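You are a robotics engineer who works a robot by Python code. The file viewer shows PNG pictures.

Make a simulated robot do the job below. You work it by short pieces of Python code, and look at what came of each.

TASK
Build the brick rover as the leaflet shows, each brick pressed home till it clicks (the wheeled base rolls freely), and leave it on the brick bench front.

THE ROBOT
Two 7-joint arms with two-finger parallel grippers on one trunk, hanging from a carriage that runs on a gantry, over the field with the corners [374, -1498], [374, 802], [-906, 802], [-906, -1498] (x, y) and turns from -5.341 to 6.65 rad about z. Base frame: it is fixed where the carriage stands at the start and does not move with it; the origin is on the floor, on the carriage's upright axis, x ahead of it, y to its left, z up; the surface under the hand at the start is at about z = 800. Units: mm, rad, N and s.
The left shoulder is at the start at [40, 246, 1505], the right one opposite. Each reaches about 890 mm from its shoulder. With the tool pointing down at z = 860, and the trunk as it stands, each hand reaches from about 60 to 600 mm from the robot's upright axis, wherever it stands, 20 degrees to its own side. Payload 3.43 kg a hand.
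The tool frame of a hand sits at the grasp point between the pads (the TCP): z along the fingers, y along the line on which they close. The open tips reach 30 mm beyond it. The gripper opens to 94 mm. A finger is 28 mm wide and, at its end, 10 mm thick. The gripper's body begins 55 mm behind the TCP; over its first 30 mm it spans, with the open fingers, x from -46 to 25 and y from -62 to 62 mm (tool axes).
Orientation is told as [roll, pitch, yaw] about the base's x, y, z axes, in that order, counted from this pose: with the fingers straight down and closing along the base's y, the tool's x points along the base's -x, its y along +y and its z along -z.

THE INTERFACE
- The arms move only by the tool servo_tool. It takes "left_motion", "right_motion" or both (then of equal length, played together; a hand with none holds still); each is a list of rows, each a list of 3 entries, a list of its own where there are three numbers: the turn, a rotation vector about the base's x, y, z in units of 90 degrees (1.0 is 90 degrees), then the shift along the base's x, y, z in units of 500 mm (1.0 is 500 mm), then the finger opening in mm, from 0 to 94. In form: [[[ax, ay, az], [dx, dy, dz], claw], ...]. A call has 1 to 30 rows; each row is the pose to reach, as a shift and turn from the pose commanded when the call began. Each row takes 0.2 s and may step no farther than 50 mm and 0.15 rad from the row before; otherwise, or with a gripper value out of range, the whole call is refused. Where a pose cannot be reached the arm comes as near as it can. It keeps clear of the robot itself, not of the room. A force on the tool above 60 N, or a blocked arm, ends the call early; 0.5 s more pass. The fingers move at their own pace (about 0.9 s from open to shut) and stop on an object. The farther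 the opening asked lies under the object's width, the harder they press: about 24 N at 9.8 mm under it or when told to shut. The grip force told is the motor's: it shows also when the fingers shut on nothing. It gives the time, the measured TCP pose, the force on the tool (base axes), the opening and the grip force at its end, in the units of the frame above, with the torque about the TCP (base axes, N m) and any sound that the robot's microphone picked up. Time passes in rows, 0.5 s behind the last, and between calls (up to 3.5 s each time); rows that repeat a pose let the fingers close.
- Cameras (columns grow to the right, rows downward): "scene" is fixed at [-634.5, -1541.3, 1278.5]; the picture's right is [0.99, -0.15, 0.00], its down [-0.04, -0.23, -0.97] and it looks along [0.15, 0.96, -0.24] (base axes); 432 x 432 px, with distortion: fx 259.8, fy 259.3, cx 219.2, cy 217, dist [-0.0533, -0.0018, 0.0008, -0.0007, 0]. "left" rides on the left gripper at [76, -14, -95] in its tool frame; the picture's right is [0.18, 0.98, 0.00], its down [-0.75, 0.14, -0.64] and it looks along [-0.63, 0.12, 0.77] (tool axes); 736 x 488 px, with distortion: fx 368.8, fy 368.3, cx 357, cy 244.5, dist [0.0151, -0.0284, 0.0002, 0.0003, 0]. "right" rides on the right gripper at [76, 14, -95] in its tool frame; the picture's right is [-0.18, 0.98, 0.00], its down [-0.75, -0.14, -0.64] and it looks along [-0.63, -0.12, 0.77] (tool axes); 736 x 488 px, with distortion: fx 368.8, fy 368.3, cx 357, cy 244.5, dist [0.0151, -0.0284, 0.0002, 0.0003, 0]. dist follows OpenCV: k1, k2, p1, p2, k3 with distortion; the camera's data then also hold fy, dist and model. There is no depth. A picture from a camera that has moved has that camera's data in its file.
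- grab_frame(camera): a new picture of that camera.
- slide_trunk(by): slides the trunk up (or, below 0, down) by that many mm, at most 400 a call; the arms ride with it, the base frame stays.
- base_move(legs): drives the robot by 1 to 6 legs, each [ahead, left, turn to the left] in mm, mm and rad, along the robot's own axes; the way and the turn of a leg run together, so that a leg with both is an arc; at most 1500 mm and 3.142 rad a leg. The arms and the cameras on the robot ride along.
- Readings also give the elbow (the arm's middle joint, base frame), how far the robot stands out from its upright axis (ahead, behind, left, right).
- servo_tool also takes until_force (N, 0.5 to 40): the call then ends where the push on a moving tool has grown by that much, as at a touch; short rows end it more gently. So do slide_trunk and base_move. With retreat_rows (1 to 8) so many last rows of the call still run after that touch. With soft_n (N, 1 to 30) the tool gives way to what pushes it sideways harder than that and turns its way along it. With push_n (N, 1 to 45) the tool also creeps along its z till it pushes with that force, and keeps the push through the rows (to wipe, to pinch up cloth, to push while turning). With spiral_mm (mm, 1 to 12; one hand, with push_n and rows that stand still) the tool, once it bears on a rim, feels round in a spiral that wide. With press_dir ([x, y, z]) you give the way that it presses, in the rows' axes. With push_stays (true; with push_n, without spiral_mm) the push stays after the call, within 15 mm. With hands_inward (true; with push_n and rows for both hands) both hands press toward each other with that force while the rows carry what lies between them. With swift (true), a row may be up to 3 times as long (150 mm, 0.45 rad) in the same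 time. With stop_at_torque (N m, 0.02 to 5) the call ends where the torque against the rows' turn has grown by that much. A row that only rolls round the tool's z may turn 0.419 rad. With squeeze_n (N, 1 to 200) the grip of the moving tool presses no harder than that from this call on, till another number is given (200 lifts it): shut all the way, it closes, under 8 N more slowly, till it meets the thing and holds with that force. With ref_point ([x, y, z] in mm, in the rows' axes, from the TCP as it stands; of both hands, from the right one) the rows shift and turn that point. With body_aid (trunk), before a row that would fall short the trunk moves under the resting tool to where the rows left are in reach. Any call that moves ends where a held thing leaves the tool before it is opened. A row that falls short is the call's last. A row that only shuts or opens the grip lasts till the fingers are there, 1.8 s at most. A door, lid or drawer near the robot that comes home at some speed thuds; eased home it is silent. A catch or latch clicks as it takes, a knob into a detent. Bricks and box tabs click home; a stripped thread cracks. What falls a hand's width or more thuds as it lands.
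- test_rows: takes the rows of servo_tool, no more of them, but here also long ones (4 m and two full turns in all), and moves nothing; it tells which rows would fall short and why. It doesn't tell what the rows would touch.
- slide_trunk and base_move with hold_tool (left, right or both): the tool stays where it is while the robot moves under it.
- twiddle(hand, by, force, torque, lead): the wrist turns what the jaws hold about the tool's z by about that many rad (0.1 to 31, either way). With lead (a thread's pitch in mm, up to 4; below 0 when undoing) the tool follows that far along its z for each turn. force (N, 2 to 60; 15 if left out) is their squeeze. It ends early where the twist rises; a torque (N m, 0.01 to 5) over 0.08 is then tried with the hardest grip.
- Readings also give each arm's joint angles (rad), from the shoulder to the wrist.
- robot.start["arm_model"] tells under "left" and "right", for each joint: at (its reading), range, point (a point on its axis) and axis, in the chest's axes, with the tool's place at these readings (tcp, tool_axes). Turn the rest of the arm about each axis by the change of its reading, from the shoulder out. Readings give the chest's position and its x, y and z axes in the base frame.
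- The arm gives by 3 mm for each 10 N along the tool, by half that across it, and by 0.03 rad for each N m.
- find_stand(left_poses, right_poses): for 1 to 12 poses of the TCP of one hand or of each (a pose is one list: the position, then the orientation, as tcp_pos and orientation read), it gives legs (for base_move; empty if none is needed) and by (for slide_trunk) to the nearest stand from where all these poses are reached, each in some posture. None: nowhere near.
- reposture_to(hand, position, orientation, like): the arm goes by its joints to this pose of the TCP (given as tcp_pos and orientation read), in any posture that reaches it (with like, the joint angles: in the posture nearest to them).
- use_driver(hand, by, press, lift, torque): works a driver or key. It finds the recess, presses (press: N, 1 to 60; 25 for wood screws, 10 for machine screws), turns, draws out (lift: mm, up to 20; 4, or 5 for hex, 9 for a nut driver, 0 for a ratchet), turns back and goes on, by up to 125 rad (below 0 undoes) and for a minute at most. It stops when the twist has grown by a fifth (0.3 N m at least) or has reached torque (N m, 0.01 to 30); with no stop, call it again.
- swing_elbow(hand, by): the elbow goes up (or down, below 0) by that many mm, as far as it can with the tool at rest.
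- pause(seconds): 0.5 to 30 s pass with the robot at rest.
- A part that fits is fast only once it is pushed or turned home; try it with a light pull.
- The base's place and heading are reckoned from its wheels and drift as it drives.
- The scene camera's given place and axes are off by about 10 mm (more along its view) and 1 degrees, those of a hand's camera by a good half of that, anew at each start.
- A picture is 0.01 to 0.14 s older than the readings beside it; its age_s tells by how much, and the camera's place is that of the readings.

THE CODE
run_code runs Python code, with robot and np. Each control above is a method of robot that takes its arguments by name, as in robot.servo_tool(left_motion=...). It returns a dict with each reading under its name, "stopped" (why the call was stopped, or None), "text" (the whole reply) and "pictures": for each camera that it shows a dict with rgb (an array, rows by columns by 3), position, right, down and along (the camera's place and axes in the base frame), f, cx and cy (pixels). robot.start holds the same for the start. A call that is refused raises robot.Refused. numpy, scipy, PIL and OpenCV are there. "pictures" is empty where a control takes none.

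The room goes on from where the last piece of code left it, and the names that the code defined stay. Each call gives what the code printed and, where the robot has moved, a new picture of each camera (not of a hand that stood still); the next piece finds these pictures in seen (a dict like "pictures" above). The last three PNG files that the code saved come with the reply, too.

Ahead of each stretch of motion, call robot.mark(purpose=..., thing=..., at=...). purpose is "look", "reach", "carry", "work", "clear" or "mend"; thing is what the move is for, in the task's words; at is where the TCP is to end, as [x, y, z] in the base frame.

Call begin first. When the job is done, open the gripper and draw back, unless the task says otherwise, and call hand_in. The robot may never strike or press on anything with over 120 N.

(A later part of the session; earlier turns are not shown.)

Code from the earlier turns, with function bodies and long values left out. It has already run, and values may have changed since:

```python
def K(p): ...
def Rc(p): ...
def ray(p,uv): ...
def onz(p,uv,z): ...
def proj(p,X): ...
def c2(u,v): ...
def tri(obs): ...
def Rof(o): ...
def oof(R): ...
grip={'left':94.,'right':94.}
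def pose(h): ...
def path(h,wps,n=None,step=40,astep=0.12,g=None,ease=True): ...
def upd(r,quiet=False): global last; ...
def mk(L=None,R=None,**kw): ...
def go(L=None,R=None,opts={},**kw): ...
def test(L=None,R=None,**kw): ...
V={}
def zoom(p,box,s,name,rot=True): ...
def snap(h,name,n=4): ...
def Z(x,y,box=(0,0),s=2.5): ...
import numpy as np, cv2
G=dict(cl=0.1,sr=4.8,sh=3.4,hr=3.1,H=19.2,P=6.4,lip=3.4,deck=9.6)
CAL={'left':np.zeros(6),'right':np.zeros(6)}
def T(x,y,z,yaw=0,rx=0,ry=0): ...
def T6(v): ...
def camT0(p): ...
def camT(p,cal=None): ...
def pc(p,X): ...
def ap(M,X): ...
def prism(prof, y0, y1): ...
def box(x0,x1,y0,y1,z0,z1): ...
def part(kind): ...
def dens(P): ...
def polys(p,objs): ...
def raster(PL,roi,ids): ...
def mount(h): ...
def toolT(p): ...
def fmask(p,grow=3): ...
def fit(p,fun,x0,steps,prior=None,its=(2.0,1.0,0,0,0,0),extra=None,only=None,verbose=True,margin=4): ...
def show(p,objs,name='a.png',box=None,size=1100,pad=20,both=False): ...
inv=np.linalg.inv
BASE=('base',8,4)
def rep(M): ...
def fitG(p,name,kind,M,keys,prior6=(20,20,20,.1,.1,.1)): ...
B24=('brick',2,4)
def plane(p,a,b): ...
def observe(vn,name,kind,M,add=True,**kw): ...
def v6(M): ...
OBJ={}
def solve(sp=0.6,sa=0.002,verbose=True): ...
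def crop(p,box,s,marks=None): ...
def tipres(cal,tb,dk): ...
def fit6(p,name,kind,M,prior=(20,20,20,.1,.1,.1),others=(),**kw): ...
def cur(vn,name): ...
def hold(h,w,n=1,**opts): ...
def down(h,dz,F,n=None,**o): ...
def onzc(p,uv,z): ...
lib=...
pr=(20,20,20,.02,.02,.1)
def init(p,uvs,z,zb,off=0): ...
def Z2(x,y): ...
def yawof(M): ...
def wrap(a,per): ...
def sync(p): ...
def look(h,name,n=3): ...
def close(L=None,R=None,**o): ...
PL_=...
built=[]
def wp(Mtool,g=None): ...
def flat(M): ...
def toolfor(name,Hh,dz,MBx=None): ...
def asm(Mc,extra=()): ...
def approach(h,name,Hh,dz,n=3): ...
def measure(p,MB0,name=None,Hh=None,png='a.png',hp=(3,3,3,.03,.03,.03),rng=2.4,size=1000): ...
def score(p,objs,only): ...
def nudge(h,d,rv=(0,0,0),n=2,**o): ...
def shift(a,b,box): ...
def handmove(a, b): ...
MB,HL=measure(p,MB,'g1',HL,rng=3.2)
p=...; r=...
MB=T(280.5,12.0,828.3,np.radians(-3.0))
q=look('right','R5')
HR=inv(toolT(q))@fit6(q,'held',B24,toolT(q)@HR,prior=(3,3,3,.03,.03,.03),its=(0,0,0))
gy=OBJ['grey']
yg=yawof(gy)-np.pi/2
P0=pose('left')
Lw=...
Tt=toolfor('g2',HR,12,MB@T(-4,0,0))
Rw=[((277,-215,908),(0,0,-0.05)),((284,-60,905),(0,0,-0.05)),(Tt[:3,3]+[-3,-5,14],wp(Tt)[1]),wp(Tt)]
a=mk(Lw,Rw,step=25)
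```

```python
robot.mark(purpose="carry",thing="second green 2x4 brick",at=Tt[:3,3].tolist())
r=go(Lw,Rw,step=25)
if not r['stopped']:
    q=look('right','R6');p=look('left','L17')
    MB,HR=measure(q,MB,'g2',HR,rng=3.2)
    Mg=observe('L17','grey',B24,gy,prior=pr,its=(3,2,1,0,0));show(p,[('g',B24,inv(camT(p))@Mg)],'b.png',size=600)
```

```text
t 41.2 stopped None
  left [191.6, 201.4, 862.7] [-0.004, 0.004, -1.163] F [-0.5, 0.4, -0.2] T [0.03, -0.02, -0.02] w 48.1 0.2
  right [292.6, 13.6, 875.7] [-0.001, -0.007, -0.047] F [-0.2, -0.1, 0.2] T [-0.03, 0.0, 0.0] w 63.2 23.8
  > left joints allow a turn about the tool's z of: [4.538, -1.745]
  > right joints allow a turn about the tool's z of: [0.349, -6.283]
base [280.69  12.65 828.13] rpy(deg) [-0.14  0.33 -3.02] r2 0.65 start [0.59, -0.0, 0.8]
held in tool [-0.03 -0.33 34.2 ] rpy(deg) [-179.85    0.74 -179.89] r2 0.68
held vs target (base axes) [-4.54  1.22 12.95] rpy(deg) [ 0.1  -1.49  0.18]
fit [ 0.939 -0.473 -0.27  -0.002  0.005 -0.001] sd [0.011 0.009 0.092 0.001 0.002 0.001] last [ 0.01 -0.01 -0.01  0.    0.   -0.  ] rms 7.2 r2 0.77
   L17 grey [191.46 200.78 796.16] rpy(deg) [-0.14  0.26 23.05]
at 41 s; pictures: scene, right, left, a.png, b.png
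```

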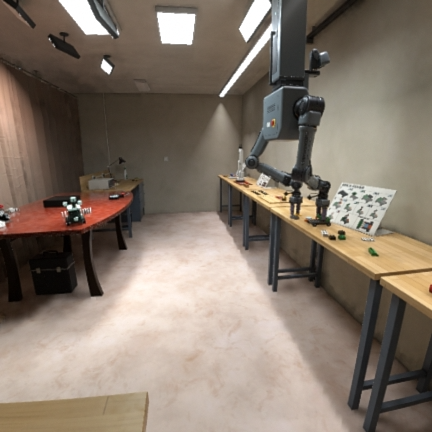

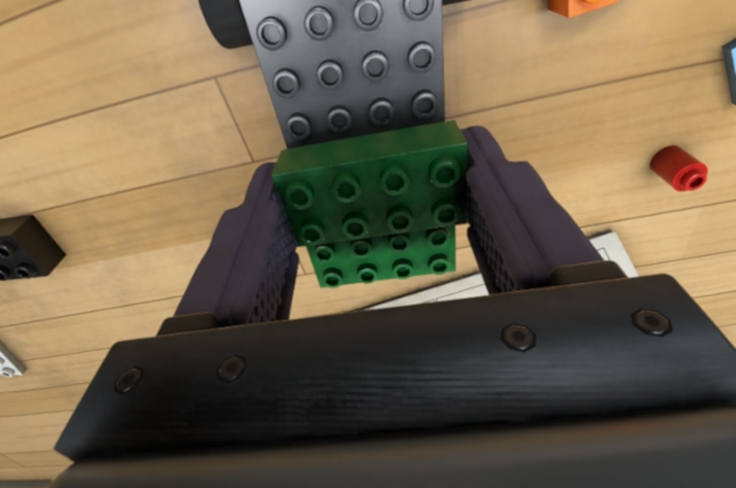

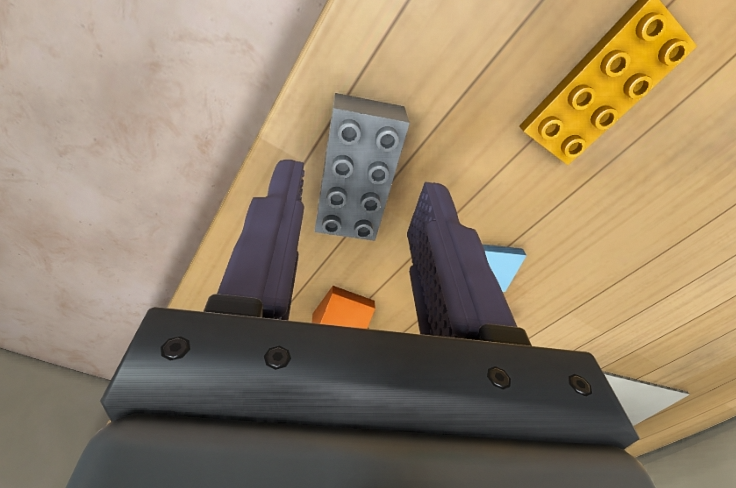

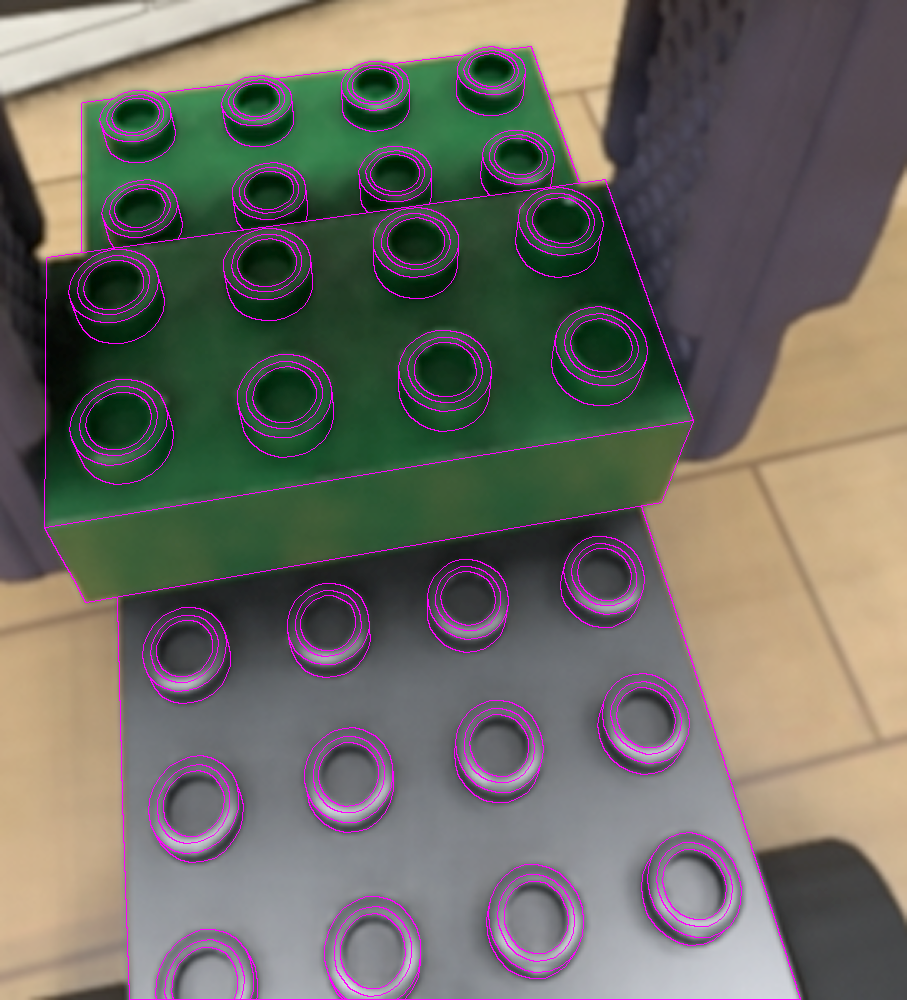

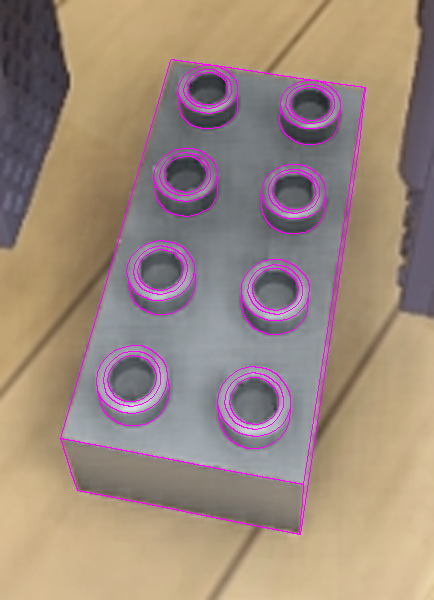

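```python
print(shift(V['R5']['rgb'],V['R6']['rgb'],(290,160,450,215)),shift(V['R3']['rgb'],V['R6']['rgb'],(290,160,450,215)))
def rel(name,MBx,Tl,Hh): return T(*-PL_[name][1][:3,3])@inv(MBx)@Tl@Hh@inv(T(0,0,0,yawof(PL_[name][1])))
Hs=[]
for k in('R3','R4','R5'):
    q_=V[k];Hs.append(inv(toolT(q_))@fit6(q_,'held',B24,toolT(q_)@HR,prior=(3,3,3,.03,.03,.03),its=(1,0,0,0),verbose=False));print(k,rep(Hs[-1]),fit.r2)
HRa=Hs[0]@T6(np.mean([v6(inv(Hs[0])@h) for h in Hs],0));print(rep(HRa),rep(rel('g2',MB,toolT(q),HRa)))
```

```text
(array([-0.1,  0.2], dtype=float32), 0.941) (array([ 0.1, -0.3], dtype=float32), 0.924)
R3 [-0.36 -0.36 35.24] rpy(deg) [-179.83   -0.11 -179.87] 0.8342129143220827
R4 [-0.41 -0.43 35.37] rpy(deg) [-179.91   -0.41 -179.82] 0.8095680377870051
R5 [-0.45 -0.44 35.42] rpy(deg) [-179.86   -0.4  -179.89] 0.8101240868868818
[-0.41 -0.41 35.34] rpy(deg) [-179.87   -0.31 -179.86] [-4.14  1.14 11.81] rpy(deg) [ 0.08 -0.45  0.16]
at 41 s; pictures: none, as the robot has not moved
```

```python
HR=HRa
FIX=(1e-3,1e-3,1e-3,1e-5,1e-5,1e-5)
def level(Tt):
    # keep the brick's true tilt modest: go only part of the way on noisy roll and pitch
    return Tt
Tt=toolfor('g2',HR,5.5,MB@T(-0.6,0,0))
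n=5
a=dict(left_motion=path('left',[((Mg[0,3],Mg[1,3],Mg[2,3]+37.5),(0,0,yawof(Mg)-np.pi/2),42)],n=n),right_motion=path('right',[wp(Tt)],n=n))
r=upd(robot.servo_tool(**a));grip['left']=42
if not r['stopped']:
    r=close(L=10)
    q=look('right','R7');p=look('left','L18')
    MB,_=measure(q,MB,'g2',HR,hp=FIX)
    HL=inv(toolT(p))@fit6(p,'held',B24,Mg,prior=(3,3,3,.03,.03,.03),its=(2,1,0,0));print(rep(HL));show(p,[('g',B24,inv(camT(p))@toolT(p)@HL)],'b.png',size=600)
```

```text
t 42.5 stopped None
  left [191.5, 198.0, 835.0] [0.002, 0.0, -1.169] F [0.1, -0.5, 0.2] T [0.04, -0.03, 0.04] w 41.9 0.0
  right [296.0, 10.9, 868.9] [-0.001, 0.001, -0.048] F [-0.4, -1.0, -0.5] T [0.01, 0.04, 0.02] w 63.2 24.4
  > left joints allow a turn about the tool's z of: [4.538, -1.571]
  > right joints allow a turn about the tool's z of: [0.349, -6.283]
t 43.5 stopped None
  left [191.4, 197.9, 835.2] [0.002, 0.0, -1.169] F [0.6, 0.0, -0.6] T [-0.03, 0.02, 0.0] w 30.7 24.3
  right [295.9, 11.2, 869.0] [-0.001, 0.001, -0.048] F [-0.3, 0.9, -0.4] T [-0.01, -0.01, -0.05] w 63.2 24.3
  > left joints allow a turn about the tool's z of: [4.538, -1.571]
base [280.63  12.66 828.68] rpy(deg) [-0.12  0.37 -3.06] r2 0.65 start [0.61, 0.0, 0.0]
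held in tool [-0.41 -0.41 35.34] rpy(deg) [-179.87   -0.31 -179.86] r2 0.60
held vs target (base axes) [-0.71 -0.56  4.64] rpy(deg) [0.11 0.07 0.16]
fit [-0.375  1.192 -0.113 -0.003 -0.005 -0.008] sd [0.015 0.013 0.091 0.001 0.002 0.001] last [-0.01  0.01 -0.03  0.    0.   -0.  ] rms 8.8 r2 0.57
[ 1.31  0.26 38.41] rpy(deg) [179.77  -0.16  90.51]
at 44 s; pictures: scene, right, left, a.png, b.png
```

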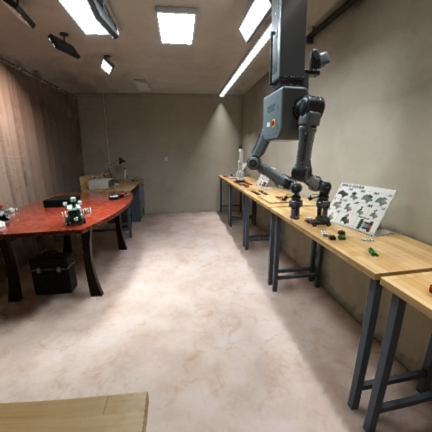

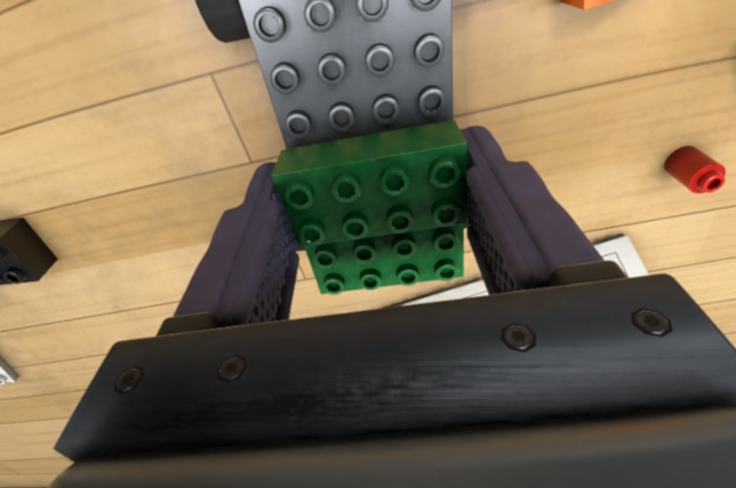

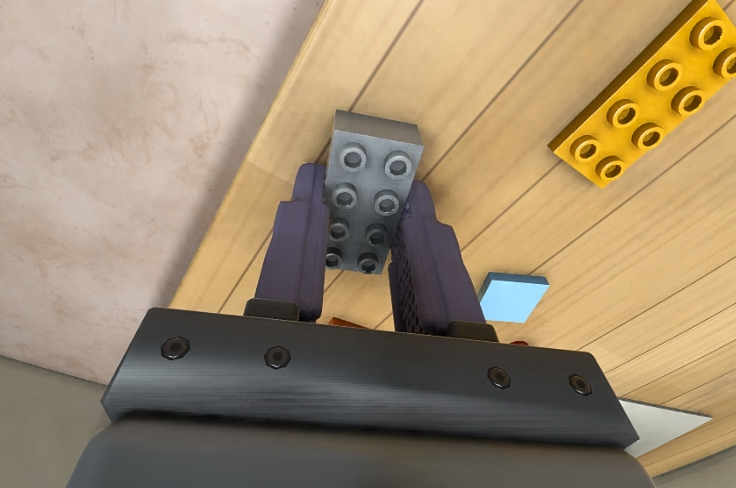

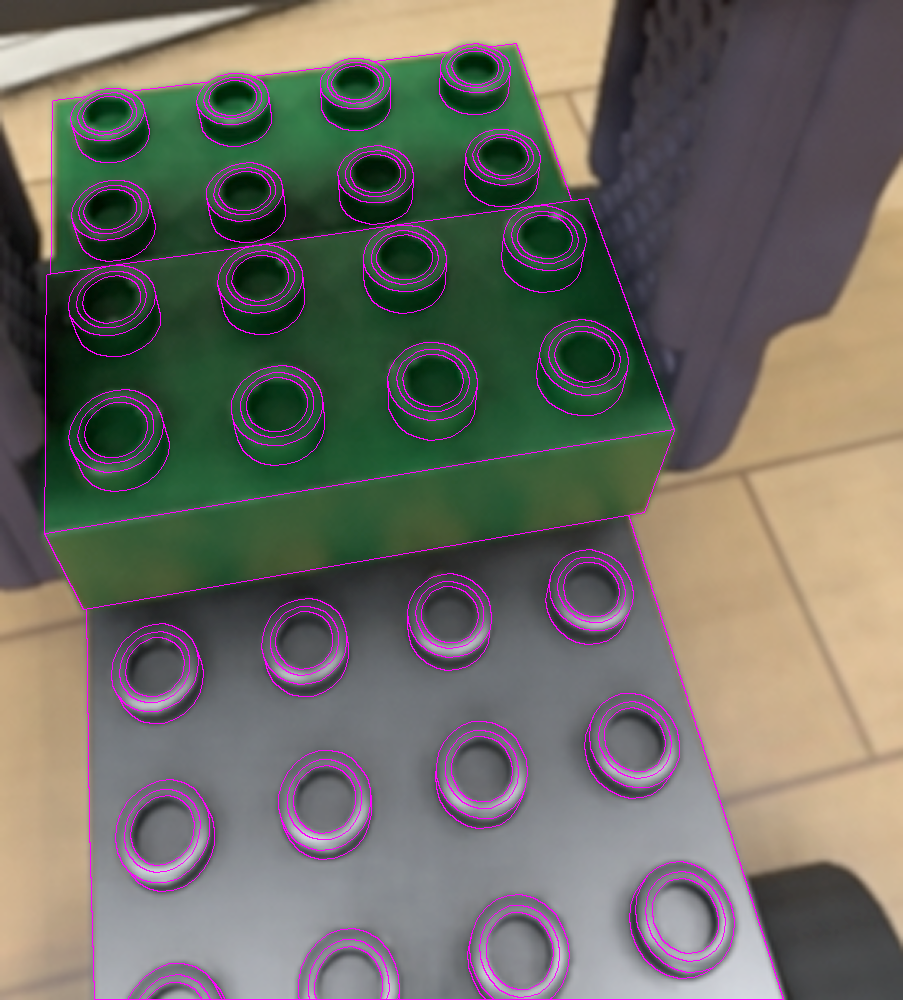

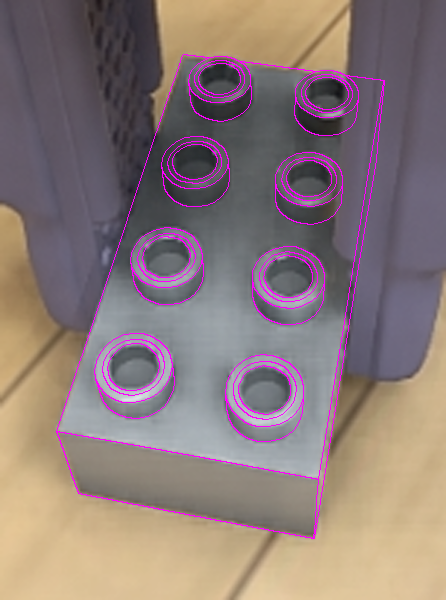

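```python
def push(h,F,d=(0,0,0),n=4,stays=True):
    rows=[[[0,0,0],(np.array(d,float)/500).tolist(),grip[h]]]*n
    o=dict(push_stays=True) if stays else {}
    r=robot.servo_tool(**{h+'_motion':rows},push_n=F,**o);upd(r,True)
    print('stopped',r['stopped'],'pos',r[h+'_tcp_pos'],'F',r[h+'_wrist_force'],'T',r[h+'_ft_torque'],'w',r[h+'_grip_width'])
    known=('t:','left','right','trunk travel','robot x','stands out','chest','stopped')
    for ln in r['text'].split('\n'):
        if ln.strip() and not ln.startswith(known): print('  >',ln)
    return r
robot.mark(purpose="work",thing="second green 2x4 brick",at=toolfor('g2',HR,0)[:3,3].tolist())
r=push('right',7,(0.4,0.45,0))
q=look('right','R8');MB,HR2=measure(q,MB,'g2',HR,hp=(.5,.5,.5,.003,.003,.003),rng=3.2,png=None)
```

```text
stopped None pos [297.8, 11.6, 867.9] F [-0.3, -2.1, 7.9] T [-0.21, -0.08, -0.04] w 63.2
base [282.67  12.39 826.65] rpy(deg) [ 0.01  0.28 -2.91] r2 0.65 start [0.35, 1.6, -0.0]
held in tool [-0.08 -0.27 34.25] rpy(deg) [-179.62    0.79  179.94] r2 0.67
held vs target (base axes) [-0.91 -0.17  4.1 ] rpy(deg) [ 0.04 -1.32  0.24]
at 45 s; pictures: scene
```

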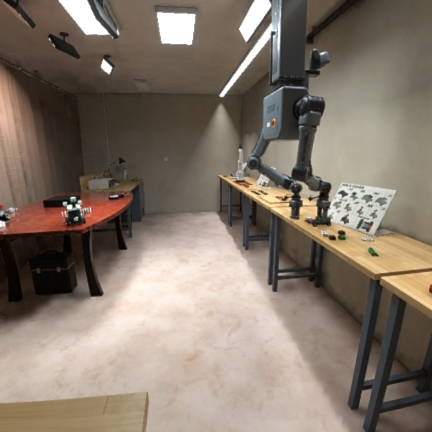

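```python
print(shift(V['R7']['rgb'],V['R8']['rgb'],(290,160,450,215)))
E=rel('g2',MB,toolT(q),HR);print(rep(E))
if E[2,3]<3.6 and np.abs(E[:2,3]).max()<0.8:
    r=push('right',32,n=5,stays=False)
    q=look('right','R9');MB,HR2=measure(q,MB,'g2',HR,rng=3.2)
```

```text
(array([-0.1,  0.1], dtype=float32), 0.98)
[-0.57 -0.32  3.01] rpy(deg) [-0.21 -0.23  0.04]
stopped None pos [301.5, 11.9, 862.2] F [0.3, -4.5, 26.7] T [-0.19, -0.08, 0.08] w 63.2
base [286.15  12.83 827.91] rpy(deg) [ 0.12  0.27 -2.91] r2 0.64 start [0.38, 3.2, -0.0]
held in tool [ 0.46 -0.12 31.36] rpy(deg) [-179.32    1.71  179.59] r2 0.29
held vs target (base axes) [-1.58  0.25  2.64] rpy(deg) [ 0.54 -2.46  0.4 ]
at 47 s; pictures: scene, right, a.png
```

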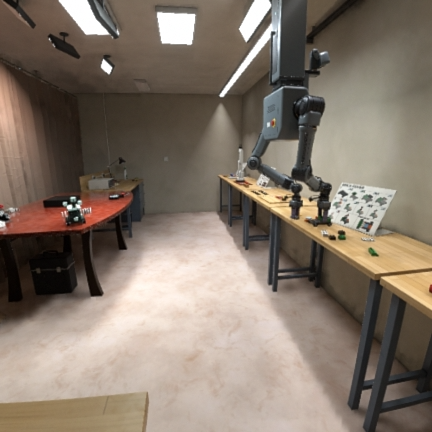

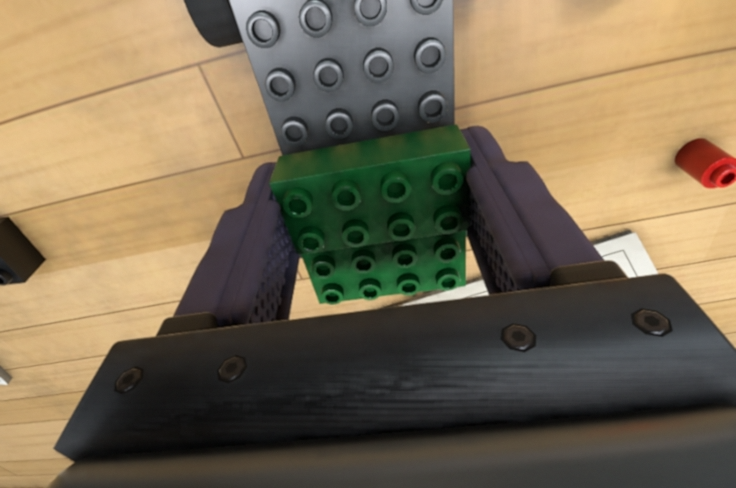

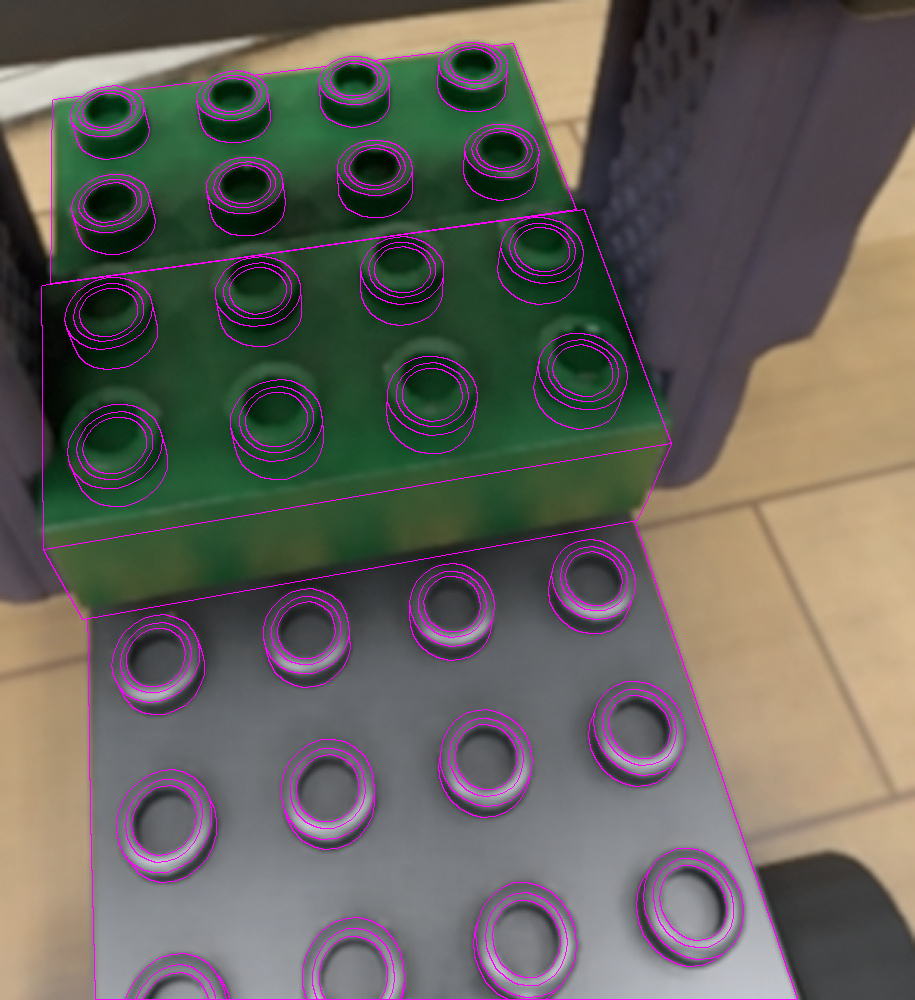

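```python
H0=inv(toolT(q))@MB@T(0,0,3)@PL_['g2'][1]
MB,HR2=measure(q,MB,'g2',H0,rng=0.8);print(rep(toolT(q)),r['text'])
```

```text
base [286.17  12.83 827.88] rpy(deg) [ 0.08  0.23 -2.92] r2 0.64 start [0.62, 0.0, 0.0]
held in tool [-0.12 -0.32 29.9 ] rpy(deg) [-179.92    0.55  179.72] r2 0.66
held vs target (base axes) [-1.04  0.05  4.13] rpy(deg) [-0.03 -1.25  0.28]
[300.78  12.46 861.84] rpy(deg) [-179.98    0.48  177.07] t: 46.6
left_tcp_pos: [193.6, 198.2, 834.3]
left_orientation: [0.002, 0.0, -1.169]
left_wrist_force: [0.5, 0.3, 0.5]
left_mean force: [0.15, -0.13, 0.88]
left_ft_torque: [0.06, 0.04, 0.0]
left_grip_width: 30.7
left_grip_force: 24.2
left_joint angles: [-0.487, 0.326, -0.374, 1.712, -0.215, -1.131, -0.492]
left_elbow: [-84.9, 341.4, 1202.9]
right_tcp_pos: [301.5, 11.9, 862.2]
right_orientation: [-0.002, -0.01, -0.051]
right_wrist_force: [0.3, -4.5, 26.7]
right_mean force: [-0.13, -4.85, 23.36]
right_ft_torque: [-0.19, -0.08, 0.08]
right_grip_width: 63.2
right_grip_force: 24.3
right_joint angles: [-0.091, -0.108, -0.728, 1.33, 0.55, -1.288, 0.241]
right_elbow: [34.5, -187.7, 1173.0]
right joints allow a turn about the tool's z of: [0.175, -6.109]
trunk travel left (down, up): [-738.0, 43.0]
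robot x, y, heading: [-0.7, 5.3, -0.001]
stands out: [347.0, 165.0, 417.0, 310.0]
chest position: [0.7, -1.2, 1504.2]
chest axes: [[1.0, 0.0, 0.0008], [0.0, 1.0, -0.0007], [-0.0008, 0.0007, 1.0]]
at 47 s; pictures: a.png
```

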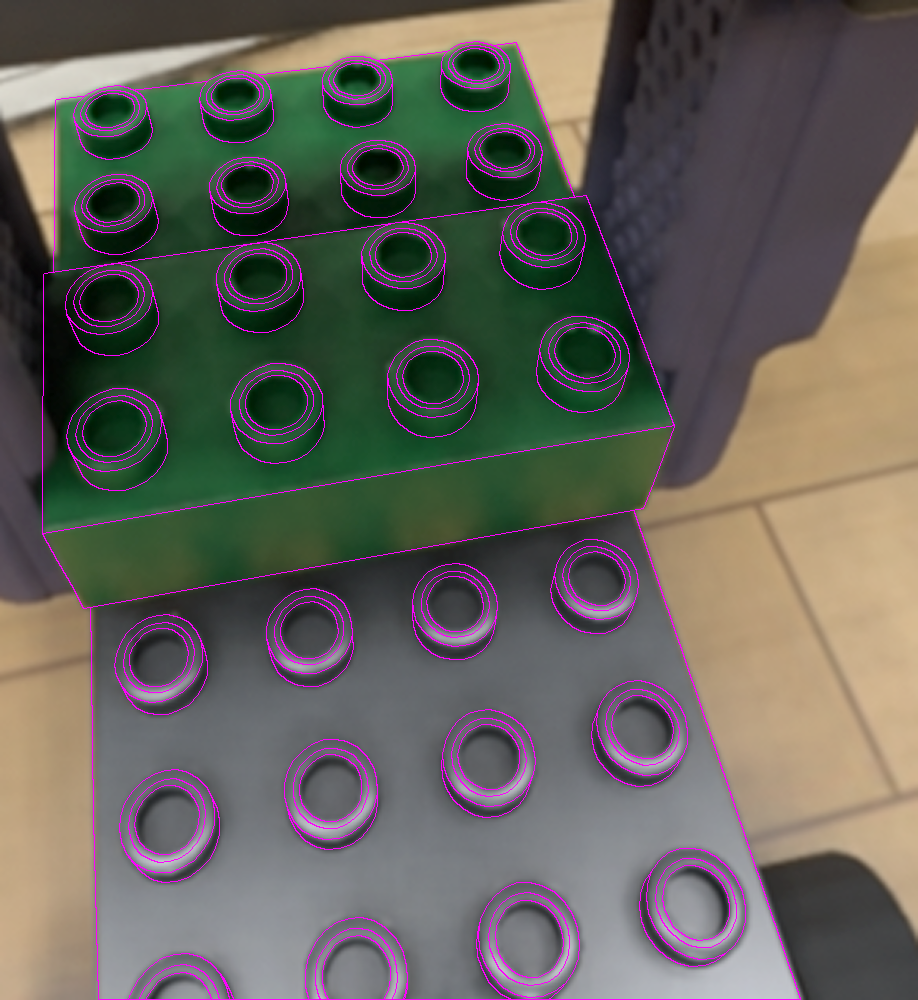

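```python
robot.mark(purpose="mend",thing="second green 2x4 brick",at=[296,11,890])
r=push('right',1.5,n=4,stays=False)
r=close(R=72)
rows=[[[0,0,0],[0,0,z/500],g] for z,g in((10,72),(22,72),(28,72),(29,55),(29,38))]
r=upd(robot.servo_tool(right_motion=rows));grip['right']=38
q=look('right','R10')
MB=flat(MB)@T(-4,0,0)
H0=inv(toolT(q))@MB@T(0,0,3)@PL_['g2'][1]
```

```text
stopped None pos [297.1, 11.2, 862.4] F [-0.1, -0.1, 1.4] T [-0.04, 0.01, 0.0] w 63.2
t 48.4 stopped None
  left [191.0, 198.6, 836.2] [0.002, 0.0, -1.169] F [0.3, 0.4, 0.4] T [0.0, 0.04, -0.03] w 30.6 24.9
  right [296.1, 12.3, 860.9] [-0.002, 0.003, -0.051] F [0.3, -0.9, 0.3] T [0.03, 0.02, 0.03] w 72.1 0.1
  > right joints allow a turn about the tool's z of: [0.175, -6.283]
t 50.1 stopped None
  left [191.0, 198.6, 836.1] [0.002, 0.0, -1.169] F [0.2, 0.7, -0.1] T [-0.02, 0.02, 0.01] w 30.6 23.9
  right [296.6, 12.6, 890.0] [0.0, 0.001, -0.051] F [-0.6, 0.0, -0.3] T [0.03, -0.01, 0.01] w 38.2 0.0
  > right joints allow a turn about the tool's z of: [0.524, -6.283]
at 50 s; pictures: scene, right
```

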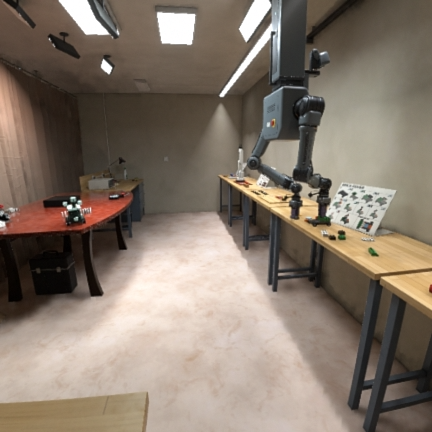

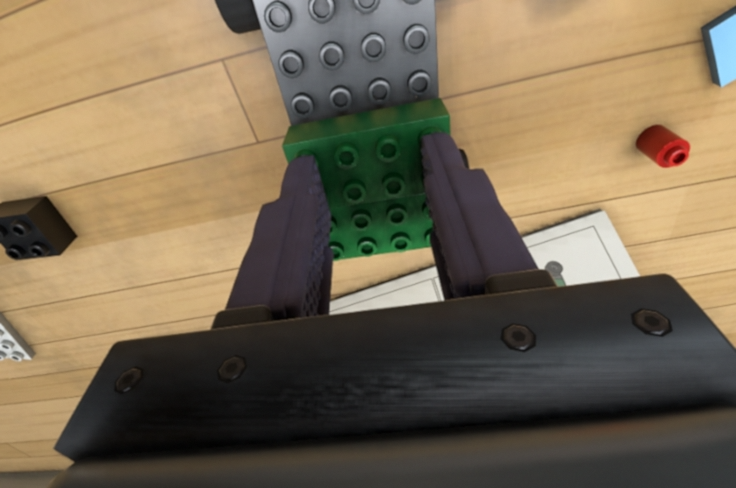

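```python
MB=measure(q,MB,rng=2.4,png=None) if False else MB
built.append('g2x');PL_['g2x']=(B24,T(15.5,0,3.2));MB=measure(q,MB,rng=3.2,png=None);built.pop()
H0=inv(toolT(q))@MB@T(-0.5,0,3.2)@PL_['g2'][1]
MB,Hx=measure(q,MB,'g2',H0,rng=0.0)
```

```text
base [283.07  13.28 827.78] rpy(deg) [ 0.15  0.14 -2.92] r2 0.63 start [0.57, 0.8, -0.0]
base [283.06  13.29 827.82] rpy(deg) [ 0.11  0.32 -2.94] r2 0.65 start [0.64, -0.0, -0.0]
held in tool [-0.42 -0.89 58.77] rpy(deg) [-179.99    1.15  179.72] r2 0.68
held vs target (base axes) [-1.31  0.12  4.01] rpy(deg) [-0.12 -1.47  0.28]
at 50 s; pictures: a.png
```

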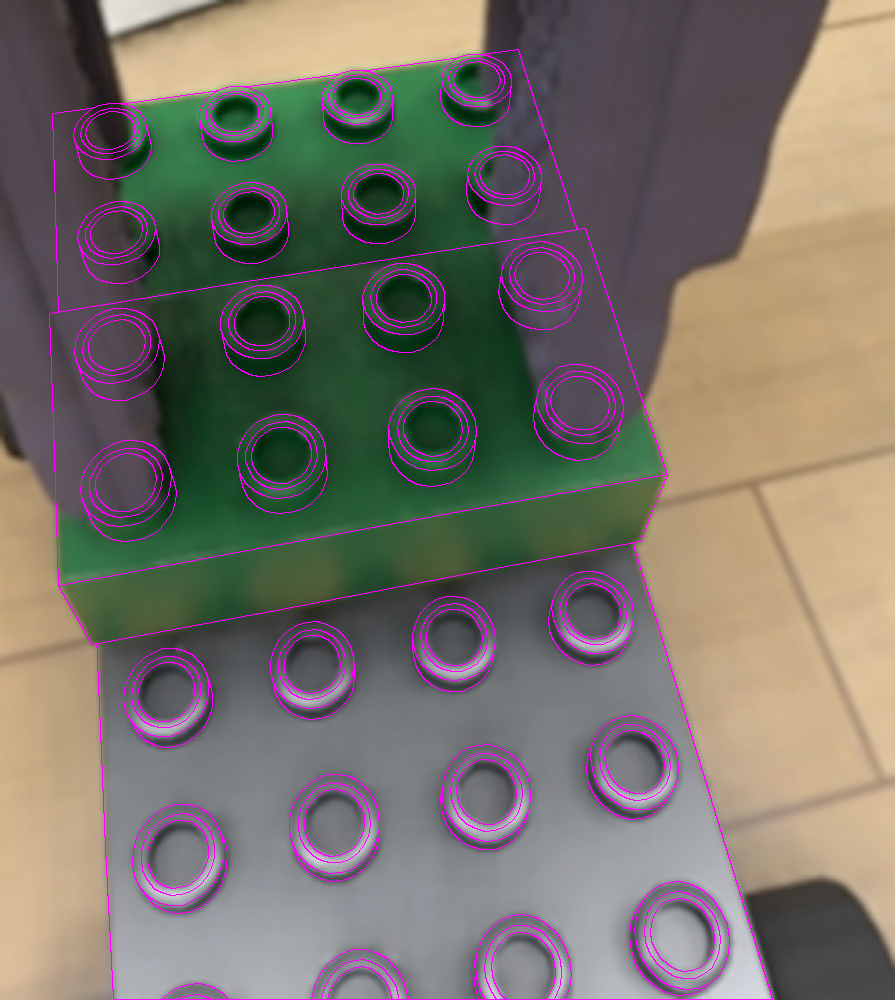

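```python
lib=lib.replace("if only is None or l[0] in only: own[k]=1","if (only is None or l[0] in only) and (not STUD[0] or l[1] in 'thb'): own[k]=1")
lib=lib.replace("SS=4\n","SS=4\nSTUD=[False]\n")
_G=dict(G);_C={k:v.copy() for k,v in CAL.items()};exec(lib);G.update(_G);CAL.update(_C)
def studfit(p,name,kind,M,others=(),tilt=.001):
    STUD[0]=True
    try: return fit6(p,name,kind,M,prior=(5,5,5,tilt,tilt,.02),others=others,its=(0,0,0,0),verbose=False,margin=2)
    finally: STUD[0]=False
for k in('R2','R3','R4','R5','R6','R7','R8'):
    q_=V[k];M0=toolT(q_)@HR if k!='R2' else cur('R2','greenR')
    Ms=studfit(q_,'held',B24,M0);print(k,rep(inv(toolT(q_))@Ms),'r2 %.2f'%fit.r2, '' if k!='R2' else rep(inv(toolT(q_))@M0))
MBs={'R7':T(280.63,12.66,828.68,np.radians(-3.06),*np.radians([-.12,.37])),'R8':T(282.67,12.39,826.65,np.radians(-2.91),*np.radians([0,.28])),'R9':T(286.17,12.83,827.88,np.radians(-2.92),*np.radians([.08,.23])),'R10':MB}
for k,Mb in MBs.items():
    q_=V[k];C=inv(camT(q_))
    M2=Mb@T(-0.8,0 if k!='R7' else -0.5,3.6 if k!='R7' else 5.2)@PL_['g2'][1]
    M2=studfit(q_,'g2',B24,M2);r2=fit.r2
    print(k,'g2',rep(T(-16,0,0)@inv(Mb)@M2),'%.2f'%r2)
    M1=studfit(q_,'g1',B24,Mb@PL_['g1'][1]);print(k,'g1',rep(T(-48,0,0)@inv(Mb)@M1),'%.2f'%fit.r2)
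    M0=studfit(q_,'dk',('brick',4,4),Mb@T(-32,0,-19.2));print(k,'deck',rep(T(32,0,19.2)@inv(Mb)@M0),'%.2f'%fit.r2)
```

```text
R2 [-0.65 -0.88 64.98] rpy(deg) [ 179.8     0.03 -179.87] r2 0.83 [-1.03 -0.91 65.81] rpy(deg) [ 179.79    0.04 -179.8 ]
R3 [ 0.62 -0.34 33.84] rpy(deg) [-179.84   -0.33 -179.91] r2 0.85 
R4 [ 0.6  -0.33 33.97] rpy(deg) [-179.9    -0.38 -179.99] r2 0.86 
R5 [ 0.55 -0.32 34.04] rpy(deg) [-179.88   -0.38  179.99] r2 0.87 
R6 [ 0.57 -0.32 33.86] rpy(deg) [-179.85   -0.23 -179.9 ] r2 0.75 
R7 [ 0.57 -0.31 33.78] rpy(deg) [-179.84   -0.22 -179.87] r2 0.73 
R8 [ 0.52 -0.34 33.89] rpy(deg) [-179.83   -0.23 -179.93] r2 0.79 
R7 g2 [-1.65 -0.51  6.21] rpy(deg) [ 0.02 -0.07  0.1 ] 0.73
R7 g1 [-0.1  -0.02  0.19] rpy(deg) [ 0.01  0.04 -0.09] 0.92
R7 deck [ 0.05  0.   -0.18] rpy(deg) [0.   0.02 0.06] 0.68
R8 g2 [-1.62 -0.18  4.52] rpy(deg) [ 0.   -0.1   0.18] 0.78
R8 g1 [-0.07 -0.02  0.14] rpy(deg) [-0.    0.05 -0.1 ] 0.87
R8 deck [ 0.03 -0.01 -0.14] rpy(deg) [-0.02  0.03  0.05] 0.68
R9 g2 [-1.71  0.07  4.53] rpy(deg) [-0.01 -0.08  0.24] 0.80
R9 g1 [ 0.   -0.    0.08] rpy(deg) [ 0.01  0.05 -0.07] 0.84
R9 deck [ 0.02 -0.   -0.07] rpy(deg) [-0.01  0.04  0.05] 0.68
R10 g2 [-2.25  0.22  4.83] rpy(deg) [ 0.01 -0.01  0.18] 0.67
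R10 g1 [-0.04 -0.05  0.1 ] rpy(deg) [ 0.    0.03 -0.  ] 0.84
R10 deck [ 0.04  0.03 -0.08] rpy(deg) [0.01 0.03 0.04] 0.70
at 50 s; pictures: none, as the robot has not moved
```

```python
def measure(p,MB0,name=None,Hh=None,png='a.png',hp=(3,3,3,.004,.004,.03),rng=2.4,size=900,hits=(0,0,0)):
    C=inv(camT(p));Tl=toolT(p)
    kind=PL_[name][0] if name else None
    Mh=Tl@Hh if name else None;MBx=flat(MB0)
    def scene(MBx,Mh): return asm(C@MBx,[('held',kind,C@Mh)] if name else [])
    def fitH(its):
        order,L=scene(MBx,Mh);STUD[0]=kind[0] not in('tile','round')
        try: return fit6(p,'held',kind,Mh,prior=hp,others=[L[i] for i in order if L[i][0]!='held'],its=its,verbose=False,margin=2 if STUD[0] else 4)
        finally: STUD[0]=False
    if name: Mh=fitH(hits)
    order,L=scene(MBx,Mh)
    def objs(M):
        Mc=C@M;LL=[('base',BASE,Mc)]+[(n,PL_[n][0],Mc@PL_[n][1]) for n in built]+([('held',kind,C@Mh)] if name else [])
        return [LL[i] for i in order]
    only=['base']+built
    sc=[];g=np.arange(-rng,rng+.01,0.8)
    for dx in g:
        for dy in g: sc.append((score(p,objs(MBx@T(dx,dy,0)),only),dx,dy))
    sc.sort(reverse=True);best=None;tried=[]
    for s,dx,dy in sc:
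        if any(np.hypot(dx-a,dy-b)<1.3 for a,b in tried): continue
        tried.append((dx,dy));M0=MBx@T(dx,dy,0)
        x=fit(p,lambda x:objs(M0@T6(x)),np.zeros(6),[.2,.2,.3,.008,.005,.005],prior=(5,5,1.5,.006,.006,.03),only=only,its=(0,0,0),verbose=False)
        if best is None or fit.r2>best[0]: best=(fit.r2,M0@T6(x))
        if len(tried)>=2: break
    r2,M0=best
    STUD[0]=True
    try: x=fit(p,lambda x:objs(M0@T6(x)),np.zeros(6),[.2,.2,.3,.008,.005,.005],prior=(5,5,1.5,.003,.003,.03),only=only,its=(0,0,0),verbose=False,margin=2)
    finally: STUD[0]=False
    MBx=M0@T6(x)
    print('base',rep(MBx),'r2 %.2f/%.2f'%(r2,fit.r2),'start',np.round(sc[0],2).tolist(),'stud-outline',np.round(x[:3],2).tolist())
    if name: Mh=fitH((0,0))
    order,L=scene(MBx,Mh)
    if png: show(p,[L[i] for i in order],png,size=size,pad=15)
    if name:
        print('held in tool',rep(inv(Tl)@Mh),'r2 %.2f'%fit.r2)
        print('held vs target (base axes)',rep(rel(name,MBx,Tl,inv(Tl)@Mh)))
        return MBx,inv(Tl)@Mh
    return MBx
Mb=MB@T(-2.2,0.2,4.5)@PL_['g2'][1]
P0=pose('right');print(P0,rep(Mb))
tgt=np.array([Mb[0,3],Mb[1,3],Mb[2,3]+34])
robot.mark(purpose="mend",thing="second green 2x4 brick",at=tgt.tolist())
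d=tgt-P0[0]
rows=[[[0,0,0],(d*np.array([a,a,b])/500).tolist(),g] for a,b,g in((0.3,0,60),(0.7,0,73),(1,0.05,73),(1,0.35,73),(1,0.75,73),(1,1,73))]
r=upd(robot.servo_tool(right_motion=rows));grip['right']=73
if not r['stopped']:
    r=close(R=40)
    q=look('right','R11');MB,HR=measure(q,MB,'g2',inv(toolT(q))@Mb,hits=(2,1,0,0))
```

```text
(array([297.4,  13.6, 890.5]), array([-0. , -0. , -0.1])) [296.88  12.77 832.24] rpy(deg) [ 0.11  0.32 -2.94]
t 52.4 stopped None
  left [191.0, 198.7, 836.1] [0.002, 0.0, -1.169] F [-0.4, -0.4, 0.2] T [0.01, 0.04, 0.01] w 30.6 24.1
  right [295.1, 12.3, 866.5] [0.0, 0.001, -0.051] F [-0.1, -0.8, 0.3] T [0.0, 0.0, 0.0] w 73.0 0.0
  > right joints allow a turn about the tool's z of: [0.349, -6.283]
t 53.1 stopped None
  left [190.9, 198.6, 836.1] [0.002, 0.0, -1.169] F [-1.1, 0.2, -0.1] T [0.02, 0.01, 0.01] w 30.6 23.5
  right [295.1, 12.3, 866.4] [0.0, 0.001, -0.051] F [-0.4, 0.5, 0.2] T [-0.04, 0.02, 0.02] w 63.2 24.2
  > right joints allow a turn about the tool's z of: [0.349, -6.283]
base [282.58  12.62 828.08] rpy(deg) [ 0.07  0.13 -2.99] r2 0.63/0.72 start [0.54, 0.0, -0.8] stud-outline [0.01, 0.03, 0.01]
held in tool [-1.02 -0.22 32.96] rpy(deg) [-179.73   -0.01  179.71] r2 0.81
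held vs target (base axes) [-1.89 -0.32  4.37] rpy(deg) [ 0.18 -0.25  0.32]
at 53 s; pictures: scene, right, a.png
```

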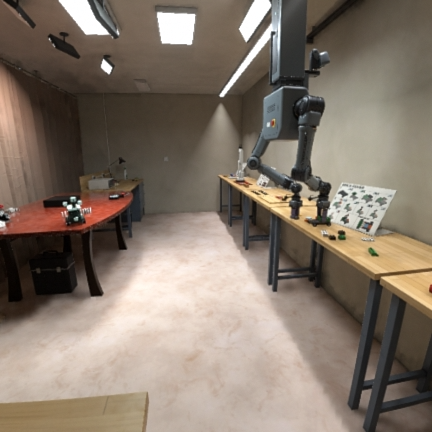

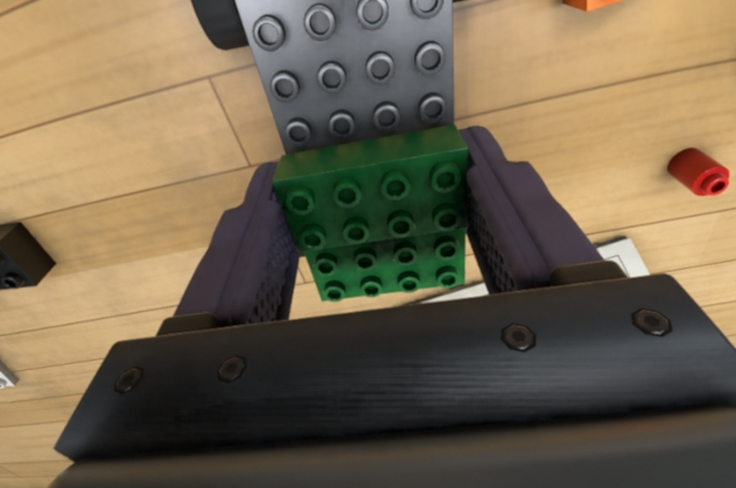

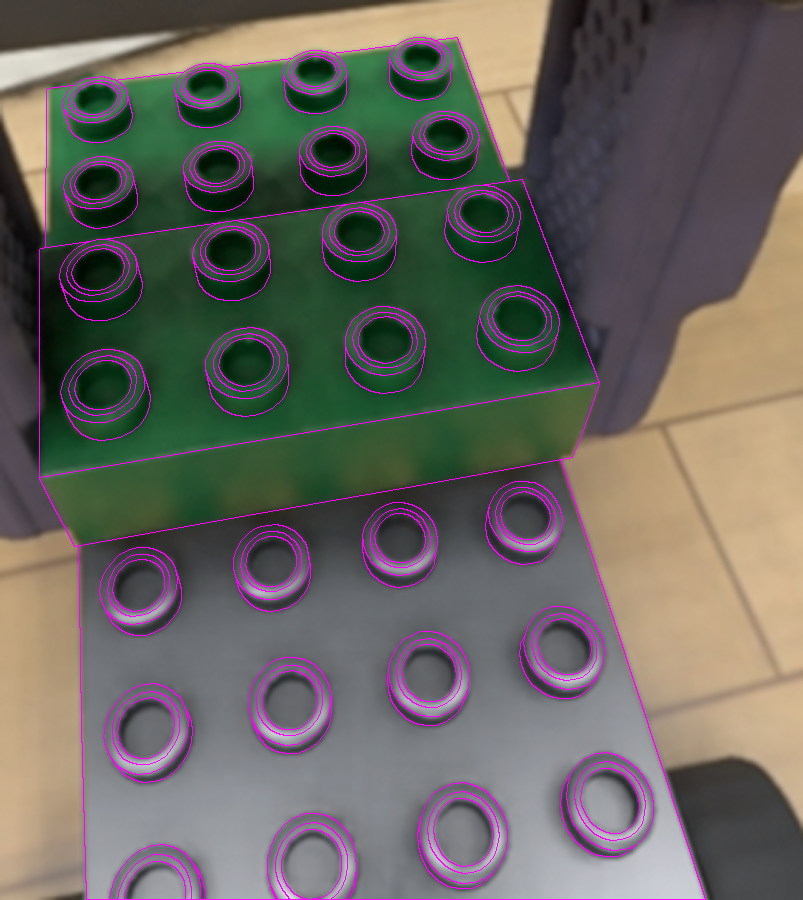

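```python
def rows_(h,L,rv=(0,0,0),**o):
    n=len(L)
    rows=[[(np.array(rv)*(i+1)/n/(np.pi/2)).tolist(),(np.array(d,float)/500).tolist(),grip[h]] for i,d in enumerate(L)]
    r=robot.servo_tool(**{h+'_motion':rows},**o);upd(r,True);print(r['stopped'],r[h+'_tcp_pos'],r[h+'_wrist_force']);return r
r=rows_('right',[(0,0,1.3),(1.3,0.1,1.3),(2.5,0.15,1.0)],rv=(0,0,-0.004))
q=look('right','R12');MB,HR=measure(q,MB,'g2',HR,png=None,rng=1.6)
```

```text
None [298.6, 9.1, 867.0] [-0.2, 0.0, 0.3]
base [283.16  11.98 827.99] rpy(deg) [ 0.03  0.13 -3.  ] r2 0.65/0.72 start [0.56, 0.8, -0.8] stud-outline [0.03, 0.02, -0.03]
held in tool [-1.08 -0.2  32.96] rpy(deg) [-179.72    0.09  179.69] r2 0.81
held vs target (base axes) [ 0.27 -1.24  5.74] rpy(deg) [ 0.2  -0.33  0.34]
at 54 s; pictures: scene, right
```

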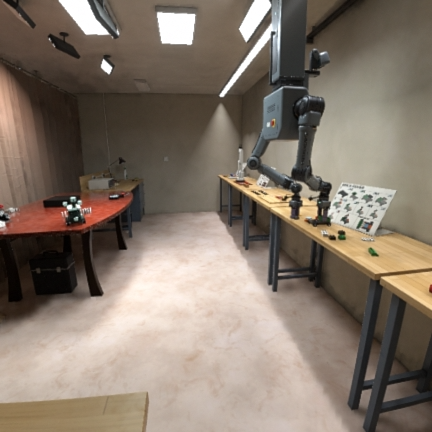

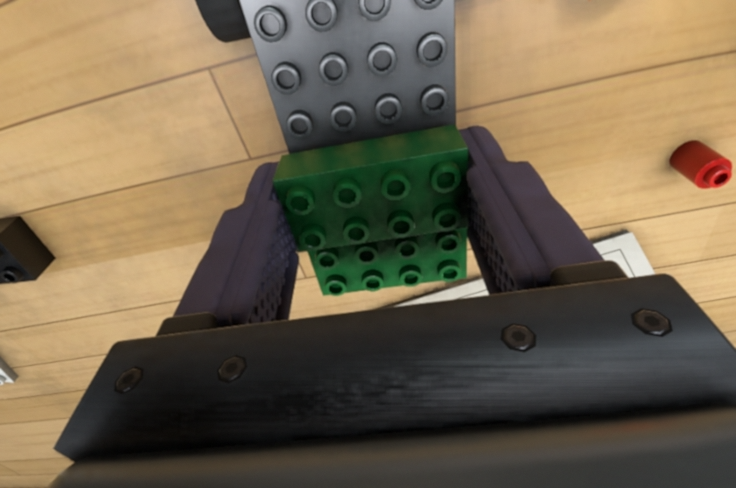

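```python
r=rows_('right',[(0,0.6,-0.4),(0,1.1,-0.8)],rv=(0,0,-0.004))
q=look('right','R13');MB,HR=measure(q,MB,'g2',HR,png=None,rng=1.6)
```

```text
None [298.5, 11.2, 867.5] [0.0, -0.5, 0.3]
base [283.8   11.47 828.25] rpy(deg) [ 0.13  0.27 -2.86] r2 0.65/0.73 start [0.58, 0.8, -0.8] stud-outline [0.03, 0.04, -0.03]
held in tool [-1.15 -0.25 33.01] rpy(deg) [-179.78    0.22  179.69] r2 0.82
held vs target (base axes) [0.36 0.06 5.76] rpy(deg) [ 0.1  -0.53 -0.17]
at 55 s; pictures: scene
```

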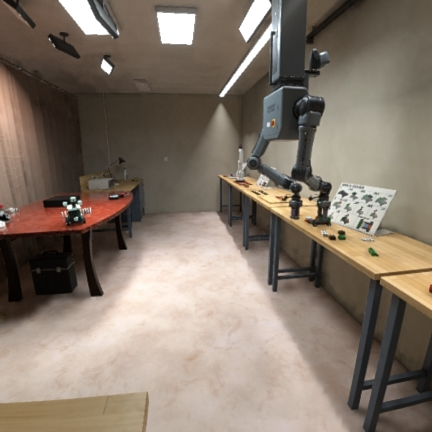

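```python
robot.mark(purpose="work",thing="second green 2x4 brick",at=toolfor('g2',HR,0)[:3,3].tolist())
r=push('right',7)
q=look('right','R14');MB,HR=measure(q,MB,'g2',HR,png=None,rng=2.4)
E=rel('g2',MB,toolT(q),HR)
if E[2,3]<4.0 and np.abs(E[:2,3]).max()<0.6:
    r=push('right',32,n=5,stays=True)
    q=look('right','R15');MB,HR=measure(q,MB@T(3,0,0),'g2',HR,rng=2.4,hits=(3,2,1,0,0))
```

```text
stopped None pos [299.5, 11.2, 866.1] F [0.4, -2.7, 7.7] T [0.05, 0.01, 0.06] w 63.2
base [285.16  11.99 828.97] rpy(deg) [ 0.15  0.24 -3.11] r2 0.63/0.73 start [0.56, 1.6, 0.8] stud-outline [0.01, 0.03, 0.01]
held in tool [-1.12 -0.22 32.98] rpy(deg) [-179.73    0.23  179.7 ] r2 0.81
held vs target (base axes) [0.05 0.06 3.36] rpy(deg) [ 0.08 -0.64 -0.04]
stopped None pos [304.2, 11.6, 861.4] F [-1.3, -7.7, 31.7] T [-0.34, 0.1, 0.11] w 63.3
  > heard: click
base [288.42  11.32 828.58] rpy(deg) [ 0.14  0.33 -3.06] r2 0.64/0.72 start [0.5, 0.0, -0.8] stud-outline [0.02, 0.02, -0.01]
held in tool [-1.16 -0.38 32.81] rpy(deg) [-179.69    0.27  179.82] r2 0.79
held vs target (base axes) [ 0.11 -0.04  0.31] rpy(deg) [-0.23 -0.82 -0.18]
at 57 s; pictures: scene, right, a.png
```

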